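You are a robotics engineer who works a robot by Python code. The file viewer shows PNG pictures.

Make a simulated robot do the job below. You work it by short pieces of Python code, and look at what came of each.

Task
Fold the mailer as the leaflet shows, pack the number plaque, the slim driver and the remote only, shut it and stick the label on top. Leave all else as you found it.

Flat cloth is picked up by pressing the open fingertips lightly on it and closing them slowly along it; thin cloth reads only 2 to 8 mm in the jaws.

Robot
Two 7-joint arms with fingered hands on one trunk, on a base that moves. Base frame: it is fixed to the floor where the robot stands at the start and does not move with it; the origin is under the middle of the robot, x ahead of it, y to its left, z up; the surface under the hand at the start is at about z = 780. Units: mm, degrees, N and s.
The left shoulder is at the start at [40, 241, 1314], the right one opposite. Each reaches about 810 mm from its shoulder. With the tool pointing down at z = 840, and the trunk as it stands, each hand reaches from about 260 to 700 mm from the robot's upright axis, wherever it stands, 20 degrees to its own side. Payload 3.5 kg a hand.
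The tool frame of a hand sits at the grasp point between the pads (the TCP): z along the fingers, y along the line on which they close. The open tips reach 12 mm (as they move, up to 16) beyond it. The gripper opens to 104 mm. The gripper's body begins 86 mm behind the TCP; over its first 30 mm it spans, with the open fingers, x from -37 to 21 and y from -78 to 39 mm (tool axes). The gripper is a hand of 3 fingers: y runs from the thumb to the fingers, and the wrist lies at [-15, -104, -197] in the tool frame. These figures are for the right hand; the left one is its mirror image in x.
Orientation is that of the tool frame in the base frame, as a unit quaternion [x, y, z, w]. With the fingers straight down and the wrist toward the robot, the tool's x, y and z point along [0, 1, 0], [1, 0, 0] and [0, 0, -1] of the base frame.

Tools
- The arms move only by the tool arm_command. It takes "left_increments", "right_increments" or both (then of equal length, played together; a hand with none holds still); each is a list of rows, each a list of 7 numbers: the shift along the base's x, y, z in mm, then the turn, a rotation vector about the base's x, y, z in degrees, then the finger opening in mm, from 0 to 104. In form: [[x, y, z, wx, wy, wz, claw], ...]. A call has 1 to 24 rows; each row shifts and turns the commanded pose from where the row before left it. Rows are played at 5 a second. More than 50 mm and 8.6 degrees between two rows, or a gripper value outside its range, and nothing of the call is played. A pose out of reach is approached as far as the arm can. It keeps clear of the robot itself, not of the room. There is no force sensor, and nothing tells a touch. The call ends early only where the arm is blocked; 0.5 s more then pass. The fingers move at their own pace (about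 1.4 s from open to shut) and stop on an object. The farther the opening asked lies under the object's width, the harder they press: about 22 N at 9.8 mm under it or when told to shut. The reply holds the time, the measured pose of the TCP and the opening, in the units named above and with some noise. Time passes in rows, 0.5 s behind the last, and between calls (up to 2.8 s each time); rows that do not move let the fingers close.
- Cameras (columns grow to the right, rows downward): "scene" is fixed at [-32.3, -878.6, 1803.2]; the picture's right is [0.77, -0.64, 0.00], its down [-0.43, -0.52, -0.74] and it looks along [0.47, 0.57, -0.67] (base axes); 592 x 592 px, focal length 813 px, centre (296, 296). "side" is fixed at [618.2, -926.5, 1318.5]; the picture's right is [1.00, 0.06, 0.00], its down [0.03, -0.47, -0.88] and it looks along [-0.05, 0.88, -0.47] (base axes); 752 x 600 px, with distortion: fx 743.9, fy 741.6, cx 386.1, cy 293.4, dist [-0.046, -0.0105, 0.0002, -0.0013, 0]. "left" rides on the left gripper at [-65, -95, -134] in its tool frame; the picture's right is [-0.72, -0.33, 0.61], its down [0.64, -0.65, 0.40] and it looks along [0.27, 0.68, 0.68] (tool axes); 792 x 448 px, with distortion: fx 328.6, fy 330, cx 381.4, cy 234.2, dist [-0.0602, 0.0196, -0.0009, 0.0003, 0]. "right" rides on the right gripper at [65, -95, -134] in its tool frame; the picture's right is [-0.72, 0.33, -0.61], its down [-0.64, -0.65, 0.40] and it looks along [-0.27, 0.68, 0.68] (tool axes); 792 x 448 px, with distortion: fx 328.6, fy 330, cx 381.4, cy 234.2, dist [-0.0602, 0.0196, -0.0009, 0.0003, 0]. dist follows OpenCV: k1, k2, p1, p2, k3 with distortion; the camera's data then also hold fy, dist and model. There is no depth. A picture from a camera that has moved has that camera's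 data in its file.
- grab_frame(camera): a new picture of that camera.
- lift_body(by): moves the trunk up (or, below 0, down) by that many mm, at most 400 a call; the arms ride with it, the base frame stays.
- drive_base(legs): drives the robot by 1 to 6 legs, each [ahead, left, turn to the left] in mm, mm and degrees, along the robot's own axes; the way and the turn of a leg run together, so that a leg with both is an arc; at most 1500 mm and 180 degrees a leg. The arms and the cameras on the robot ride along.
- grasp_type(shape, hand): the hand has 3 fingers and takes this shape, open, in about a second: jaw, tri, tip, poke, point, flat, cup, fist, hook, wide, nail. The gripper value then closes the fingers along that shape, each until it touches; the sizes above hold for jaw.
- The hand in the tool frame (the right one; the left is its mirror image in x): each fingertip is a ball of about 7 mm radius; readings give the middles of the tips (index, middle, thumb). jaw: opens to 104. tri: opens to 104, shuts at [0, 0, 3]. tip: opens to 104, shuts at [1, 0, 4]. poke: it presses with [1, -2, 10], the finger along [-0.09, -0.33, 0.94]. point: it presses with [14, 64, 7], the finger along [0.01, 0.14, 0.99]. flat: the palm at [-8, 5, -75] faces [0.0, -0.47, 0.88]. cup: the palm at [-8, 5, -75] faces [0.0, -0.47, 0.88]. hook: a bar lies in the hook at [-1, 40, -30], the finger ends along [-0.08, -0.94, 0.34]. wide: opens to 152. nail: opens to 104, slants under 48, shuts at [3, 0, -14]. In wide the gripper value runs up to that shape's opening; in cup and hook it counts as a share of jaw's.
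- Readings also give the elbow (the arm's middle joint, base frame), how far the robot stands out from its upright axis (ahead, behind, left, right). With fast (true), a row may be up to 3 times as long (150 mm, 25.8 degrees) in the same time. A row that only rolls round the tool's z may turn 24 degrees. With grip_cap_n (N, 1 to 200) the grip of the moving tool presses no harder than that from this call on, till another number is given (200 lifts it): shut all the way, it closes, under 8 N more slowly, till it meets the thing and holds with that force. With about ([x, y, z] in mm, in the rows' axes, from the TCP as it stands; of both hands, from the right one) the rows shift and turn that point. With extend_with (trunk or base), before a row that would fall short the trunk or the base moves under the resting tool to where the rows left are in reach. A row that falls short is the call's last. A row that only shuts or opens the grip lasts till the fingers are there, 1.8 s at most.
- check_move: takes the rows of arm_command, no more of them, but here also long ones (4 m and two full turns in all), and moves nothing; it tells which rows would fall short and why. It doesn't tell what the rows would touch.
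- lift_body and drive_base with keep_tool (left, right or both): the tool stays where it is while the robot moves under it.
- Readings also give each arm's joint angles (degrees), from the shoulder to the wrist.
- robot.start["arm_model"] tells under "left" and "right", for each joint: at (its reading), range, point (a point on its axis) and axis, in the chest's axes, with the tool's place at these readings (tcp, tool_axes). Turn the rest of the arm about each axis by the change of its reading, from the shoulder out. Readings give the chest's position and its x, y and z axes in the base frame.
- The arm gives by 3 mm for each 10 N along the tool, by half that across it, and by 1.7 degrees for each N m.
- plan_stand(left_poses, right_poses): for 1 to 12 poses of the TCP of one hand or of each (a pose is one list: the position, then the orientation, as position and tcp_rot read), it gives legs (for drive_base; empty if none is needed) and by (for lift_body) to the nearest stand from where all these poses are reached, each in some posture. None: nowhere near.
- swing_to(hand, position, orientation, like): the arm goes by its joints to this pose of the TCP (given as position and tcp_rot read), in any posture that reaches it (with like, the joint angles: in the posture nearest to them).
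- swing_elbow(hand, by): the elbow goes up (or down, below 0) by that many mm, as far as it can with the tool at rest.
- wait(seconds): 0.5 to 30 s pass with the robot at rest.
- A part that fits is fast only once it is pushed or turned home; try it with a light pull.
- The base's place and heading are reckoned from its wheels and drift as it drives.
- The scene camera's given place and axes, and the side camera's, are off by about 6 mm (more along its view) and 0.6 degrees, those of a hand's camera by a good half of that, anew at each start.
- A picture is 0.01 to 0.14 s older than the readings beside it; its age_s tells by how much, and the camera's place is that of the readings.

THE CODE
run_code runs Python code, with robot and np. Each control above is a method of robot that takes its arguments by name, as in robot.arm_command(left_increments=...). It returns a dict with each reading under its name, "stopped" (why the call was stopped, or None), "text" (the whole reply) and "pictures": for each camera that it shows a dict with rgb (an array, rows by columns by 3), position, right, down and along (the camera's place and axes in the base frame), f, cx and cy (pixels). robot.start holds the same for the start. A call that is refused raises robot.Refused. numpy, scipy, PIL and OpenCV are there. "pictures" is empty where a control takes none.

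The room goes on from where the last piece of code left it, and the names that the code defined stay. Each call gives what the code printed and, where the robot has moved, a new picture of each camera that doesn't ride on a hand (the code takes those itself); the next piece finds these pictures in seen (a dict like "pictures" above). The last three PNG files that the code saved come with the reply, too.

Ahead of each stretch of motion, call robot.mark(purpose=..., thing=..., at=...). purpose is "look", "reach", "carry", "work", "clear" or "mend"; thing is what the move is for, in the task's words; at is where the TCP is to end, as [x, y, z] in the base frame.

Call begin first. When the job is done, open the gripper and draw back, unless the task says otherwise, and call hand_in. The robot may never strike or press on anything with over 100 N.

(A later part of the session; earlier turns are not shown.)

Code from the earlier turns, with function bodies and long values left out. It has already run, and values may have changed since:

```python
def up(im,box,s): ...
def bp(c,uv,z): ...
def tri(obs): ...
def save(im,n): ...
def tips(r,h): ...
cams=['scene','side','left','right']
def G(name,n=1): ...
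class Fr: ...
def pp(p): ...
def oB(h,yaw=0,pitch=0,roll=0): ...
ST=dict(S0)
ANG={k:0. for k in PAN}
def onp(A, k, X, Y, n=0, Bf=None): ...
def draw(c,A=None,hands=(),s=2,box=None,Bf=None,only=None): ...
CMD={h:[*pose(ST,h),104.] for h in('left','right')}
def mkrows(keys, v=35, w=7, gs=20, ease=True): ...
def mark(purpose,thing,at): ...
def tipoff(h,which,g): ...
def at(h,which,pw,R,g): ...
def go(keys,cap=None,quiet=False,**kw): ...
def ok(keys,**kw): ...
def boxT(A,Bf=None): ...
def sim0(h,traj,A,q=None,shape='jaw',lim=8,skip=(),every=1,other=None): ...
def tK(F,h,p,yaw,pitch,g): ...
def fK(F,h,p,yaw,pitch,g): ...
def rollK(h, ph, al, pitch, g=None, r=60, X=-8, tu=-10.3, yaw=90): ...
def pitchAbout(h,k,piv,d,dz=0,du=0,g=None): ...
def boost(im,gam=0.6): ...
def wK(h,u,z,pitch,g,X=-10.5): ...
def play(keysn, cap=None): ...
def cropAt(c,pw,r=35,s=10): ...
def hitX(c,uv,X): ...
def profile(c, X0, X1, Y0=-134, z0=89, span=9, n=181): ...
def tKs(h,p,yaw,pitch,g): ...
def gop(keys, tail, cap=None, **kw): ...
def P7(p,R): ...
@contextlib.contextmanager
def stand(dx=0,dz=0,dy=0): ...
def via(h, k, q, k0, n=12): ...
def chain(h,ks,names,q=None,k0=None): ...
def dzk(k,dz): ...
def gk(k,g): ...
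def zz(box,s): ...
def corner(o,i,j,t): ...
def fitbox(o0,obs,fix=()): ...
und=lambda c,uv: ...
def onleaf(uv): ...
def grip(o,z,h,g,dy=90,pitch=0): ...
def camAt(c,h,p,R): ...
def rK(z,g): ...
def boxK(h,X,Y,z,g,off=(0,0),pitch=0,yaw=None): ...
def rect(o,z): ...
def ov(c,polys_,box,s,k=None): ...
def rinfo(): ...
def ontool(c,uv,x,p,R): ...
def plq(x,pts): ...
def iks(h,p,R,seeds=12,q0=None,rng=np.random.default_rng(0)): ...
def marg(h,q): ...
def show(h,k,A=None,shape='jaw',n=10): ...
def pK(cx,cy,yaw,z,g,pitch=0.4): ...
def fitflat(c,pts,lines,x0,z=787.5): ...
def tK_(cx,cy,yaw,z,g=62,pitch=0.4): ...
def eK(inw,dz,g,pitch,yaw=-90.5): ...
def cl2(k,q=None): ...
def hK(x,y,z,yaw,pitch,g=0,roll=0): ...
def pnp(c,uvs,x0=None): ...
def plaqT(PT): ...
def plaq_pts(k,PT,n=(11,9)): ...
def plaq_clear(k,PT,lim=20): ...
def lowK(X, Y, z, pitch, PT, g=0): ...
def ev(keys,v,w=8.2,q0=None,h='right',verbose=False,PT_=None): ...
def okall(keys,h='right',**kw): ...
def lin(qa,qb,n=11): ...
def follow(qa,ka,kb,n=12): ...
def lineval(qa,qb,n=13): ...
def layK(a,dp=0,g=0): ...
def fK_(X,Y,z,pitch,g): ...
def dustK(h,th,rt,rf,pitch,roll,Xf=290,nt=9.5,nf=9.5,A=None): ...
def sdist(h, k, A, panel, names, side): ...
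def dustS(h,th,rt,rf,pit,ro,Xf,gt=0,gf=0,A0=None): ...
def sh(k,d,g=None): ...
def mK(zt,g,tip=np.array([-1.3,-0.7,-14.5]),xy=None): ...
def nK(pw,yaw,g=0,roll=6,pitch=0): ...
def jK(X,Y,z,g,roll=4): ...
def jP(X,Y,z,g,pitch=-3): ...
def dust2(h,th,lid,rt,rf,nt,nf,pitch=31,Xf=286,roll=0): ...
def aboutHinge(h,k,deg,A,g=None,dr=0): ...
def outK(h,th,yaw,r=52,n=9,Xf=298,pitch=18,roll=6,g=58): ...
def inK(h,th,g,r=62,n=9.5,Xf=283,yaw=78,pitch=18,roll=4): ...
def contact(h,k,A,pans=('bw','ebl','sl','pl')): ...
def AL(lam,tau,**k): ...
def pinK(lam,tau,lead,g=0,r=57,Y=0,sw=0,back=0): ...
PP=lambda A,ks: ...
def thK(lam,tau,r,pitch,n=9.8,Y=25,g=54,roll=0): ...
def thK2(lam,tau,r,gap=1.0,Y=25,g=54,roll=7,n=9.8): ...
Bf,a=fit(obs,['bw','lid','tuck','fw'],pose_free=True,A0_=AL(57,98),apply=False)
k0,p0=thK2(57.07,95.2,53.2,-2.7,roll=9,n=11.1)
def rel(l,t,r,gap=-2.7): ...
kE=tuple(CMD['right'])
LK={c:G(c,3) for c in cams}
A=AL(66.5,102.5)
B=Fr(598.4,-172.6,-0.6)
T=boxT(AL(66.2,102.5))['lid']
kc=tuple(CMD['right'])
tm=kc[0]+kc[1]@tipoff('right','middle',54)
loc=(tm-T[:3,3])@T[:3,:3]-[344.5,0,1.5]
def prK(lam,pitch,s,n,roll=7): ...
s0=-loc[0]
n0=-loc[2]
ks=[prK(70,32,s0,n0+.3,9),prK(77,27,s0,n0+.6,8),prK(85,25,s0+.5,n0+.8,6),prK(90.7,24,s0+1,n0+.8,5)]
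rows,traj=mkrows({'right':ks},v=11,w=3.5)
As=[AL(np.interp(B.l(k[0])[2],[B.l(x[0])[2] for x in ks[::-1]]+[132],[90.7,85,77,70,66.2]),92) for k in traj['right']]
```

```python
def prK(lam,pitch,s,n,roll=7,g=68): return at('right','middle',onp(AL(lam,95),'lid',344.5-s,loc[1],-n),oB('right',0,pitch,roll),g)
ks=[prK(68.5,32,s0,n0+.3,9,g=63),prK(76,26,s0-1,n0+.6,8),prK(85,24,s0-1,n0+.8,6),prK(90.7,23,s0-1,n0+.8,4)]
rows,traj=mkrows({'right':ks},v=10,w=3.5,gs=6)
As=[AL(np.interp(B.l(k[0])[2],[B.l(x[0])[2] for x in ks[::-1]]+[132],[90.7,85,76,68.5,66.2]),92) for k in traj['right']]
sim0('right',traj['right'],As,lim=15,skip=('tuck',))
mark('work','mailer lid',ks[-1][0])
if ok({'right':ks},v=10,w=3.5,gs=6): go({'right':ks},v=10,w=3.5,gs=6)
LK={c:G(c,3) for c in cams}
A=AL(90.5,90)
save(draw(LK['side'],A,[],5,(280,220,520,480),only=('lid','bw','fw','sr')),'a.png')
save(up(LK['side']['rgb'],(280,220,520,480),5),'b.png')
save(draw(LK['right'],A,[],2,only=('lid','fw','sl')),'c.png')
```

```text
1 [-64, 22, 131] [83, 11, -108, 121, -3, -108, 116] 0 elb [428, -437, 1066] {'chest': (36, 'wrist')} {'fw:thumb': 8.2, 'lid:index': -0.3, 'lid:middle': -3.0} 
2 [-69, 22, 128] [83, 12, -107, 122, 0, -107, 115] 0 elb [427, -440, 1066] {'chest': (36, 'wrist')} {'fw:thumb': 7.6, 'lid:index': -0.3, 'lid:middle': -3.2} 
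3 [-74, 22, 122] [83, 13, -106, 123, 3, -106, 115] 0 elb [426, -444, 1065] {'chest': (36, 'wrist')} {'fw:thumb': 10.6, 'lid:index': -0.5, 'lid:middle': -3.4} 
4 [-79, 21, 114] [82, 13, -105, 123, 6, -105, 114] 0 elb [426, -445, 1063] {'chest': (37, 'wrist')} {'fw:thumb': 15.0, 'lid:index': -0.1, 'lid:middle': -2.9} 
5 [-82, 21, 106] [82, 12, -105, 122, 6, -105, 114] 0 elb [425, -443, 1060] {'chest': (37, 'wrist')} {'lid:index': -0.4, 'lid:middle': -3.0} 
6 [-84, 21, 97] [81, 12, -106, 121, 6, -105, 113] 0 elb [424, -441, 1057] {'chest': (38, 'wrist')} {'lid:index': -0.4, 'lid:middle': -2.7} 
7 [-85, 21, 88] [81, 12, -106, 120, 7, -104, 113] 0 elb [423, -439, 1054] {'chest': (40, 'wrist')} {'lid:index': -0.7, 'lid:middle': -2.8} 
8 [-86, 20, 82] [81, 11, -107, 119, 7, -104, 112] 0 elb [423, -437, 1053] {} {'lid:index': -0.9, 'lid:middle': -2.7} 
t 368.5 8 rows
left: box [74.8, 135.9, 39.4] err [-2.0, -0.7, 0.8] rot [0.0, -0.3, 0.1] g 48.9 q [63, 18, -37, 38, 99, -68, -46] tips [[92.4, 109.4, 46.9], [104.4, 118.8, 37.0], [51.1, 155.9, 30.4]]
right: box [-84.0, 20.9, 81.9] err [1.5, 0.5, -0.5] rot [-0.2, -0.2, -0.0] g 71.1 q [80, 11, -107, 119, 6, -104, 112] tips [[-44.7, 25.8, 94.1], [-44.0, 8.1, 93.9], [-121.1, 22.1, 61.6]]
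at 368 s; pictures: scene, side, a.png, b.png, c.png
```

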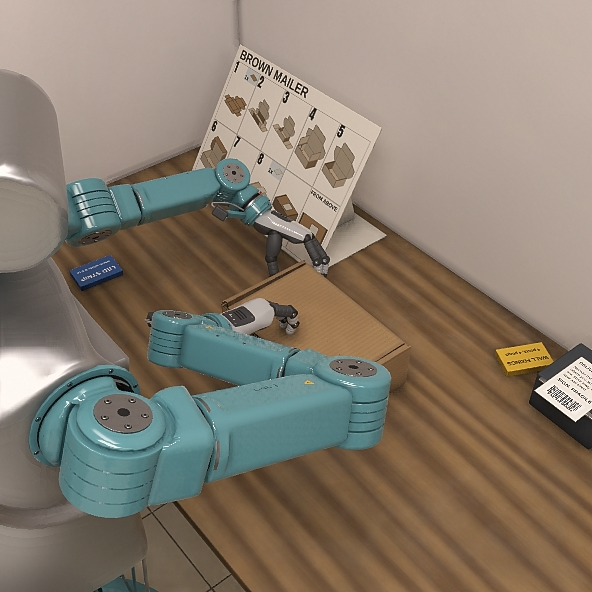

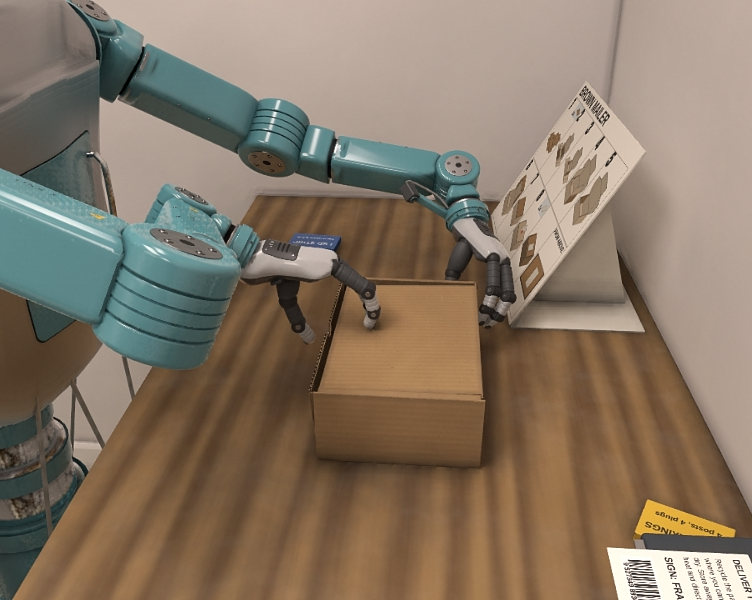

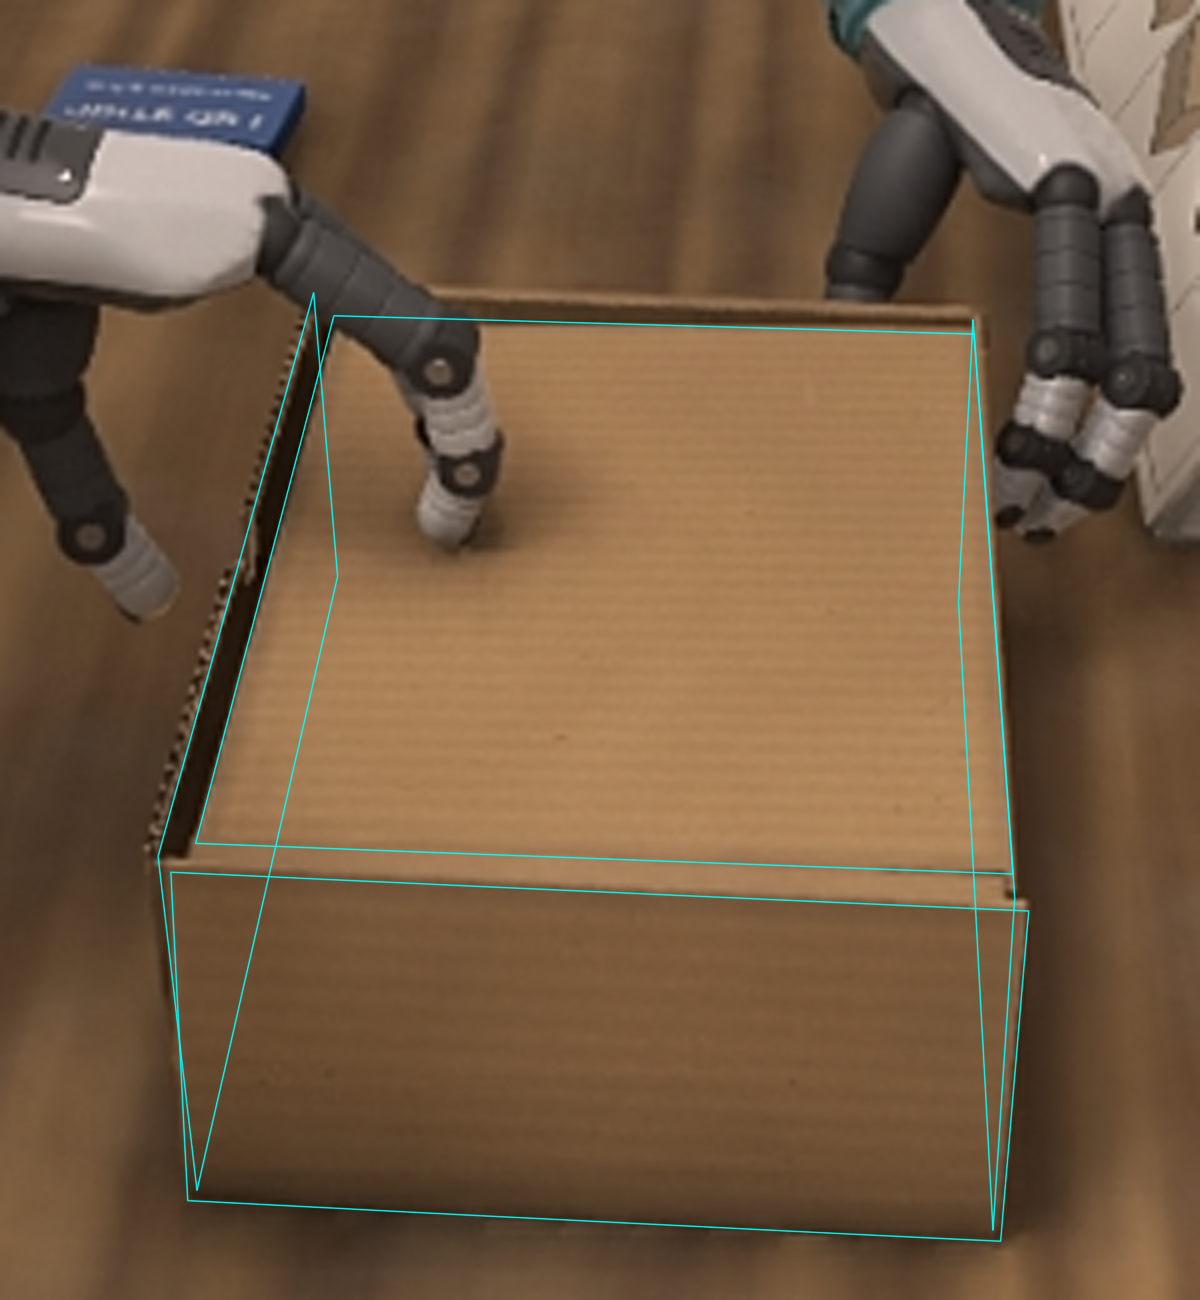

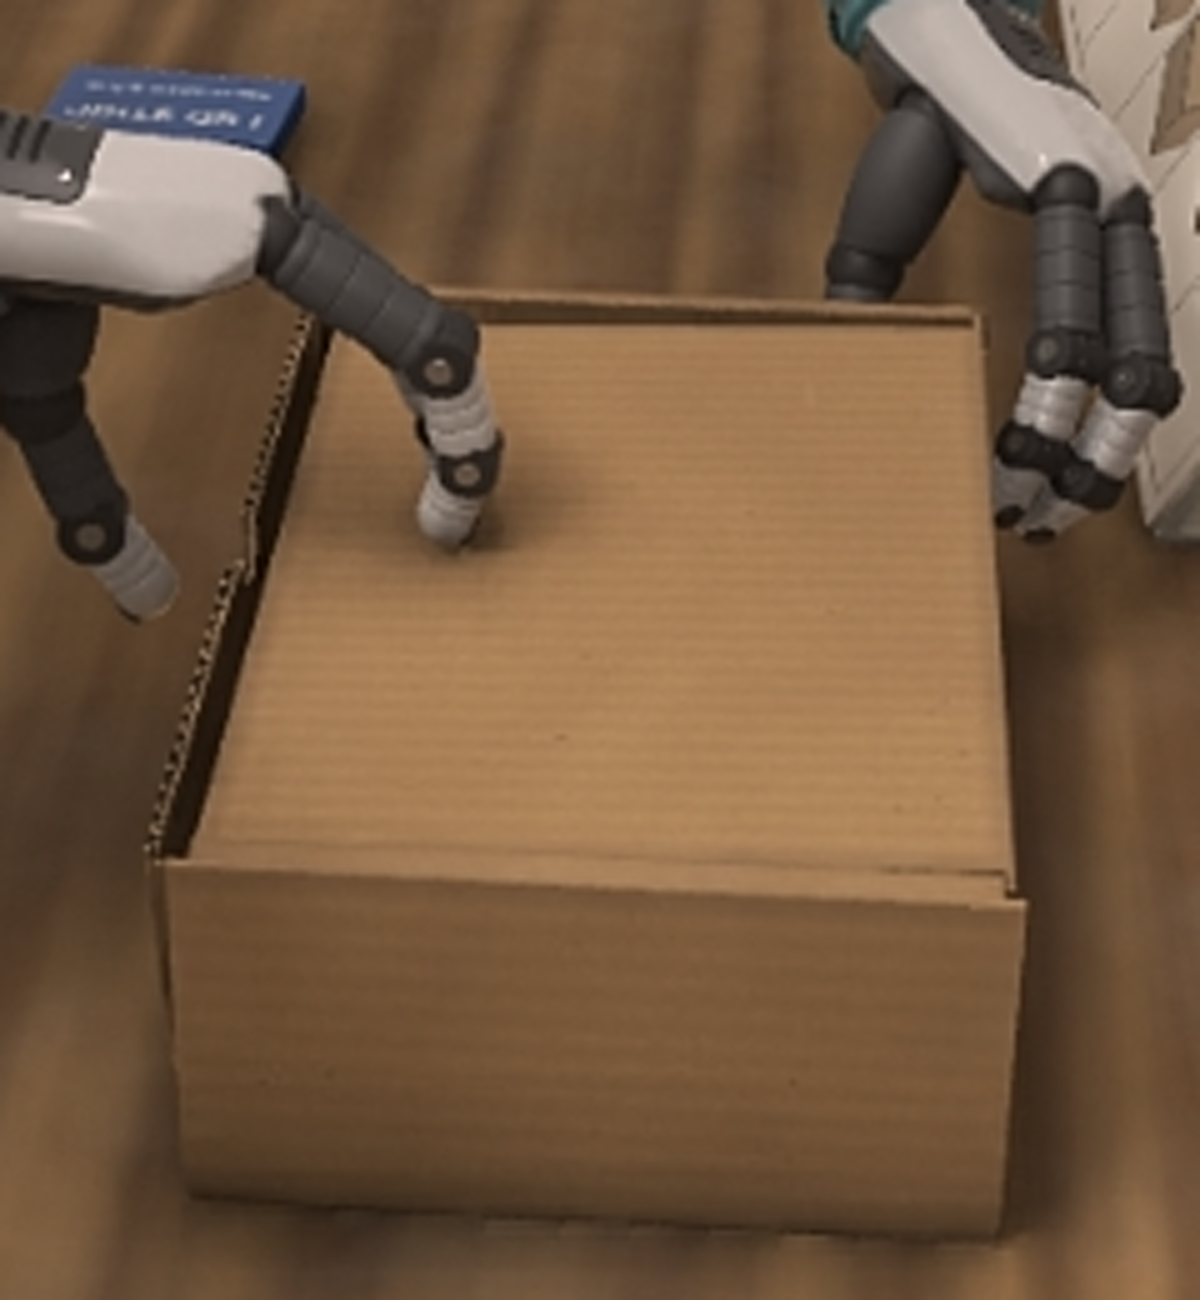

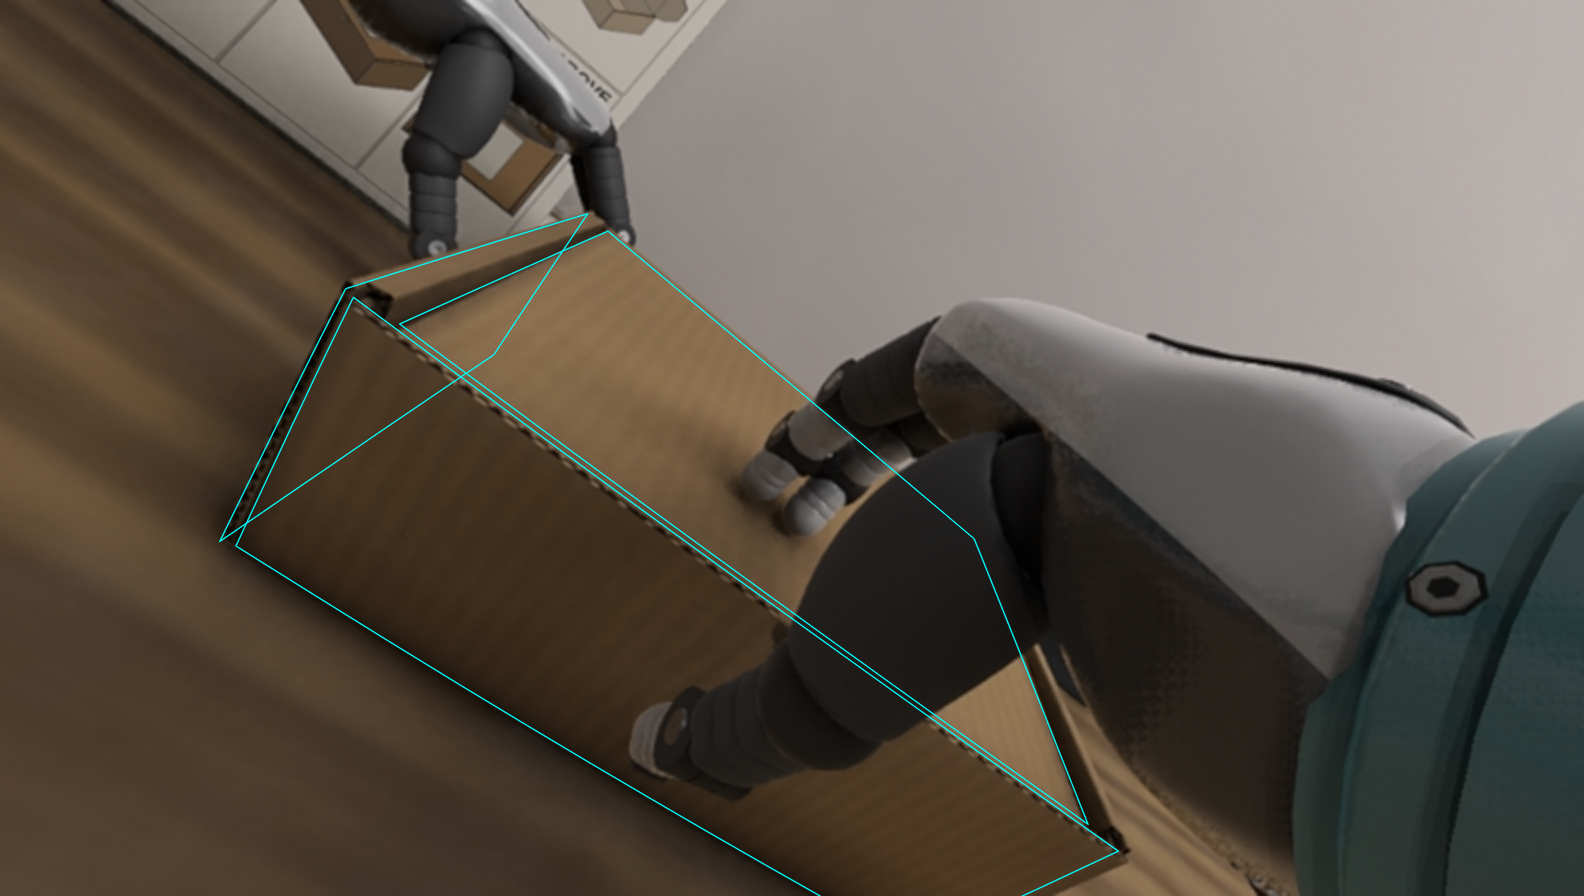

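```python
LK={c:G(c,4) for c in cams}
save(up(LK['scene']['rgb'],(492,330,592,460),10),'a.png')
save(up(LK['side']['rgb'],(590,490,752,600),8),'b.png')
save(up(LK['left']['rgb'],(360,40,500,150),10),'c.png')
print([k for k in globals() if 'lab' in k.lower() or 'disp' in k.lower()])
```

```text
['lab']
at 368 s; pictures: a.png, b.png, c.png
```

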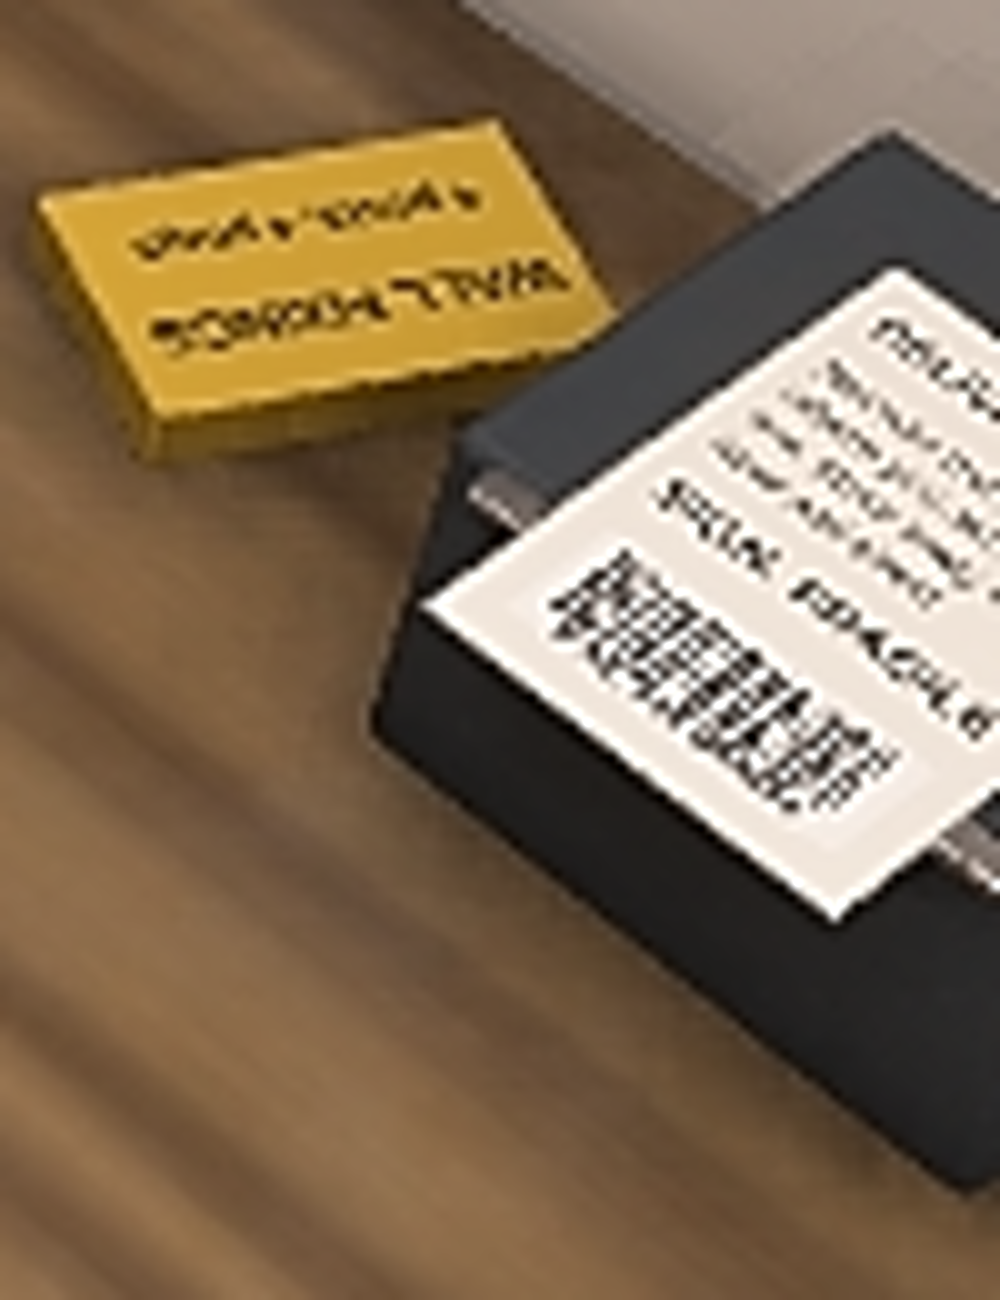

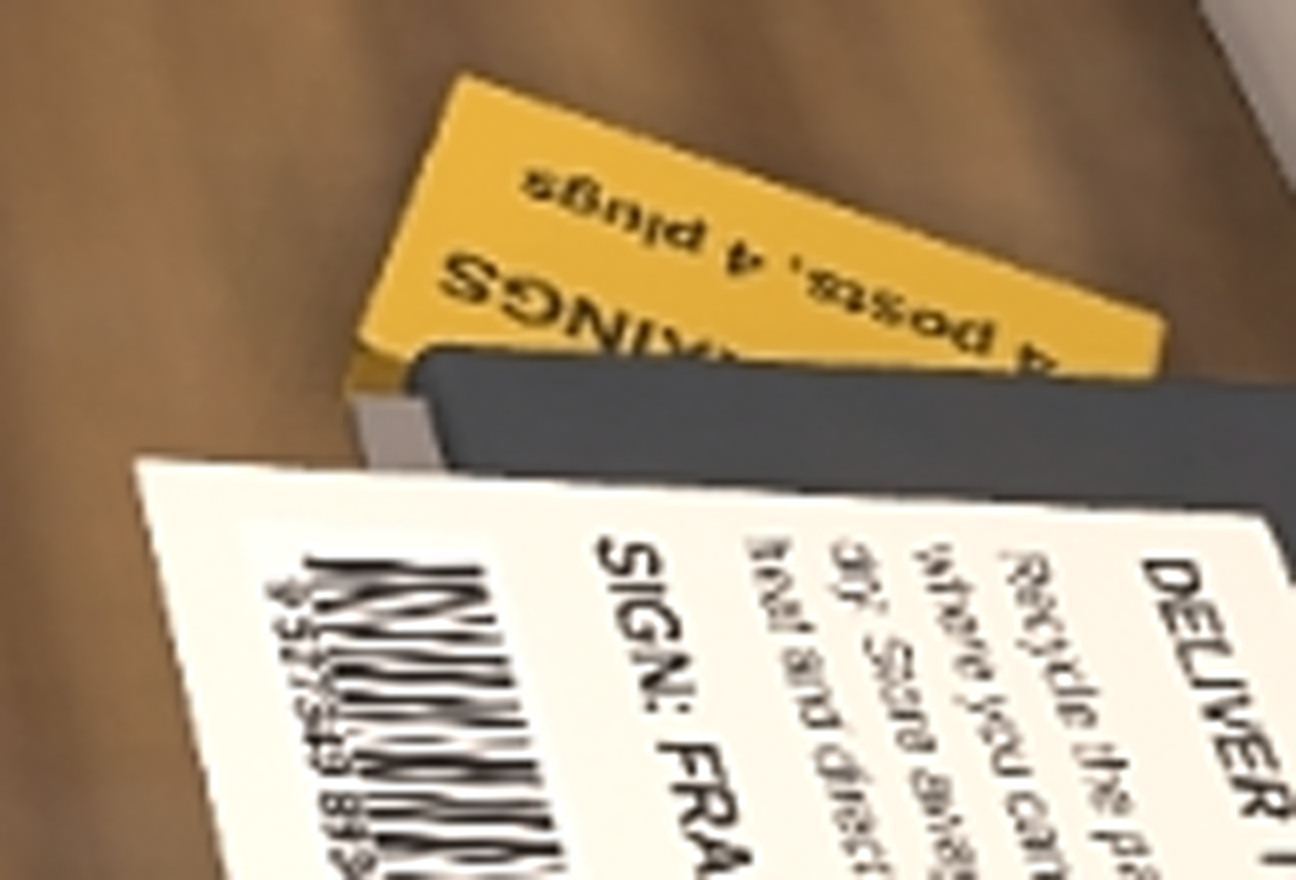

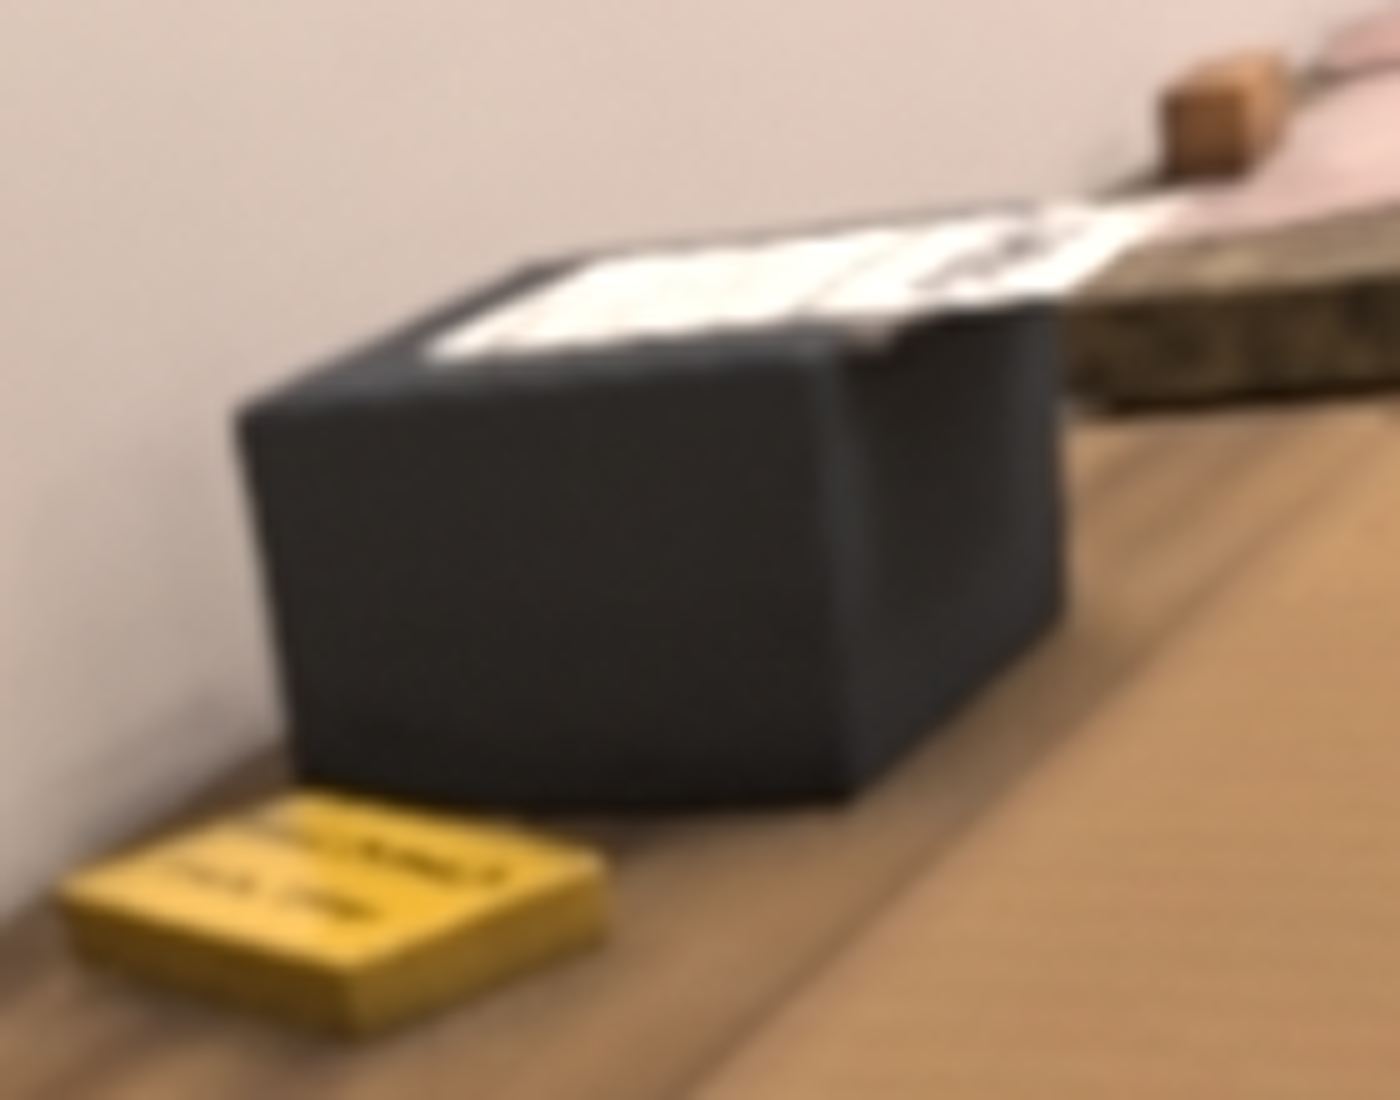

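```python
Za=zz((492,330,592,460),10); Zb=zz((590,490,752,600),8); Zc=zz((360,40,500,150),10)
def T3(*o):
    r=tri([(LK[c],uv) for c,uv in o]); return r
for nm,o in (('NL',[('scene',Za(420,605)),('side',Zb(133,458)),('left',Zc(1055,300))]),('FL',[('scene',Za(895,265)),('side',Zb(1262,517)),('left',Zc(420,358))]),('NR',[('scene',Za(835,920)),('left',Zc(1195,200))]),('bar',[('scene',Za(470,492)),('side',Zb(350,398))])):
    print(nm,T3(*o))
for z in (855,857):
    print(z,[pp(bp(LK['scene'],Za(*uv),z)) for uv in((420,605),(895,265),(835,920),(470,492))],[pp(bp(LK['side'],Zb(*uv),z)) for uv in((133,458),(1262,517),(228,878),(350,398))])
save(up(LK['side']['rgb'],(500,170,600,320),8),'a.png')
```

```text
NL (array([ 776.57705738, -482.43070357,  853.79476036]), [array([-0.5,  0.1]), array([1.2, 0.2]), array([ 0.3, -0.2])])
FL (array([ 890.94860999, -485.84969646,  854.96223491]), [array([-0.5,  0.5]), array([ 1.3, -0.3]), array([ 0. , -0.2])])
NR (array([ 776.09192379, -560.47247142,  854.53091443]), [array([ 0.1, -0.2]), array([0.2, 0.1])])
bar (array([ 799.57063898, -474.17249935,  855.73968724]), [array([-0. ,  0.3]), array([ 0.3, -0.5])])
855 [[776.3, -483.2, 855.0], [892.5, -485.7, 855.0], [775.3, -560.7, 855.0], [800.8, -473.5, 855.0]] [[775.2, -483.4, 855.0], [889.7, -486.2, 855.0], [774.1, -536.1, 855.0], [799.4, -474.0, 855.0]]
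857 [[774.6, -484.0, 857.0], [890.5, -486.6, 857.0], [773.6, -561.4, 857.0], [799.0, -474.3, 857.0]] [[774.5, -485.4, 857.0], [888.6, -488.1, 857.0], [773.5, -537.8, 857.0], [798.7, -476.0, 857.0]]
at 368 s; pictures: a.png
```

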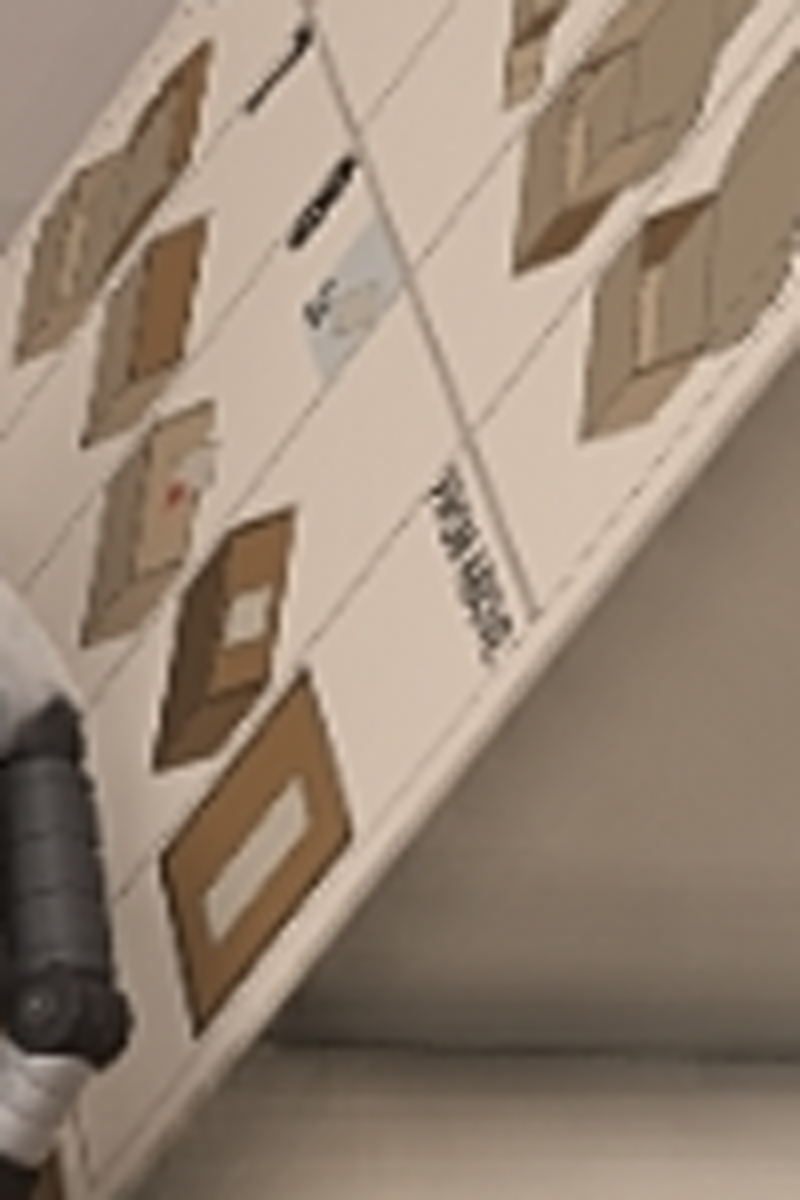

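```python
ANG.update(lid=91.3-0.8,tuck=88,fw=85.6,bw=90.8)
kc=tuple(CMD['right'])
P1=sh(kc,(0,0,22)); P2=(B.w([-72,-15,150]),oB('right',0,25,3),60)
P3=hK(610,-370,935,-1,40,45); P4=hK(715,-505,878,-1,58,32); P5=hK(752,-521.5,858,-1.2,62,30)
PG=hK(785,-521.5,856,-1.2,62,30)
ks=[P1,P2,P3,P4,P5,PG]
ev(ks,v=[14,30,45,40,24,12],w=7,verbose=True)
okall(ks,'right',v=[14,30,45,40,24,12],w=7)
```

```text
1 [-86, 20, 89] [80, 11, -106, 120, 7, -105, 112] 0 [424, -438, 1054] {'chest': (39, 'wrist')} {'lid:index': 7.0, 'lid:middle': 5.2} 
2 [-86, 20, 103] [82, 11, -104, 121, 9, -106, 111] 0 [427, -438, 1060] {'chest': (36, 'wrist')} {} 
3 [-82, 11, 128] [84, 13, -102, 125, 11, -107, 109] 0 [430, -448, 1074] {'chest': (35, 'wrist')} {} 
4 [-73, -11, 149] [87, 18, -101, 128, 13, -107, 107] 0 [430, -470, 1090] {'chest': (37, 'wrist')} {} 
5 [-62, -39, 152] [88, 23, -102, 131, 10, -105, 107] 0 [424, -498, 1097] {} {} 
6 [-46, -77, 153] [90, 31, -105, 133, 6, -100, 106] 0 [410, -537, 1105] {} {} 
7 [-26, -121, 154] [91, 40, -109, 134, -1, -94, 106] 0 [388, -578, 1114] {} {} 
8 [-5, -164, 155] [92, 48, -112, 133, -8, -86, 106] 0 [361, -613, 1120] {} {} 
9 [16, -200, 155] [92, 54, -114, 130, -14, -78, 108] 0 [338, -635, 1123] {} {} 
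10 [37, -234, 149] [91, 58, -116, 124, -22, -72, 112] 0 [321, -649, 1121] {} {} 
11 [60, -267, 137] [89, 60, -117, 117, -31, -66, 119] 0 [311, -655, 1114] {} {} 
12 [83, -297, 122] [85, 59, -117, 107, -41, -63, 129] 0 [310, -653, 1104] {} {} 
13 [106, -321, 107] [82, 57, -116, 96, -48, -62, 138] 0 [317, -645, 1092] {} {} 
14 [126, -335, 94] [79, 53, -116, 86, -53, -62, 145] 0 [328, -633, 1079] {} {} 
15 [146, -345, 82] [77, 49, -116, 76, -57, -62, 152] 0 [340, -616, 1064] {} {} 
16 [162, -347, 78] [76, 46, -115, 70, -58, -61, 156] 0 [349, -603, 1056] {'disp': (27, 'index')} {} 
17 [175, -347, 77] [76, 43, -115, 65, -58, -59, 158] 0 [356, -594, 1053] {'disp': (16, 'middle')} {} 
18 [185, -347, 76] [76, 41, -115, 61, -58, -58, 159] 0 [361, -585, 1050] {'disp': (10, 'middle')} {} 
19 [190, -347, 76] [76, 40, -115, 59, -58, -57, 160] 0 [364, -581, 1049] {'disp': (8, 'middle')} {} 
n 19 maxerr 0 j2max 60 j6min -107 dqmax 11 end [76, 40, -115, 59, -58, -57, 160]
every row is in reach
right fingertips at the last pose, as now bent (base frame): [[808.0, -516.0, 890.0], [808.0, -534.0, 890.0], [769.0, -521.0, 817.0]]
at 368 s; pictures: scene, side
```

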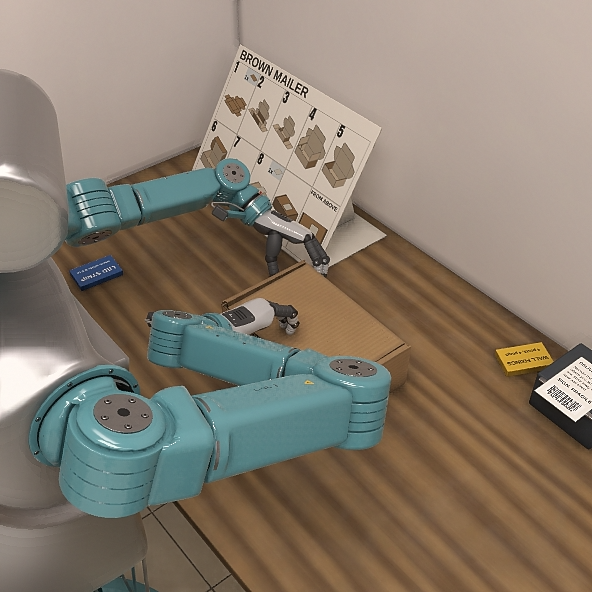

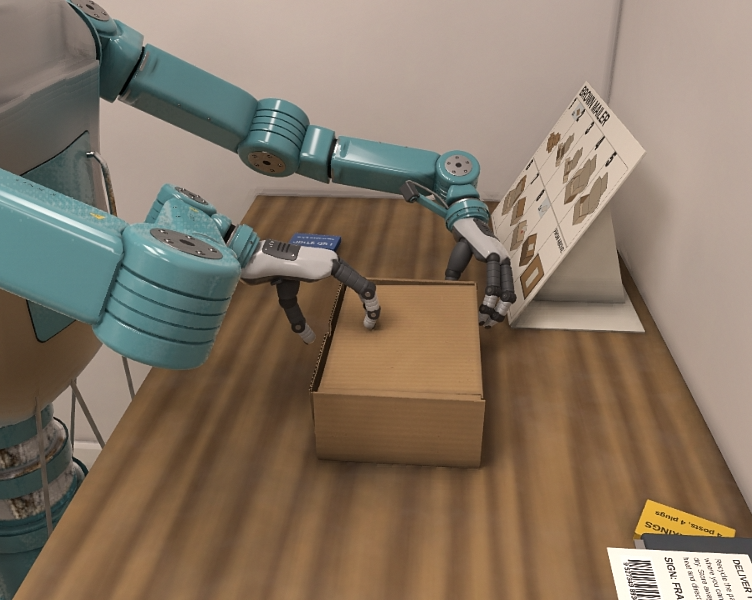

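```python
mark('clear','mailer lid',P2[0])
if ok({'right':[P1,P2]},v=[14,28],w=7): go({'right':[P1,P2]},v=[14,28],w=7)
LK={c:G(c,3) for c in cams}
save(draw(LK['side'],ANG,[],5,(280,220,520,480),only=('lid','bw','fw','sr')),'a.png')
save(up(LK['side']['rgb'],(280,220,520,480),5),'b.png')
save(draw(LK['left'],ANG,[],2,only=('lid','fw','sl')),'c.png')
```

```text
t 370.1 5 rows
left: box [74.8, 135.9, 39.0] err [-2.0, -0.7, 0.4] rot [0.0, -0.3, 0.1] g 49.0 q [63, 18, -37, 38, 99, -68, -46] tips [[92.4, 109.4, 46.5], [104.4, 118.8, 36.6], [51.1, 155.9, 30.0]]
right: box [-71.0, -13.4, 148.3] err [1.1, 1.5, -1.7] rot [-0.2, 0.1, 0.2] g 58.2 q [87, 18, -101, 128, 13, -106, 107] tips [[-36.8, -8.2, 160.1], [-37.1, -24.6, 159.4], [-102.0, -12.4, 130.5]]
at 370 s; pictures: scene, side, a.png, b.png, c.png
```

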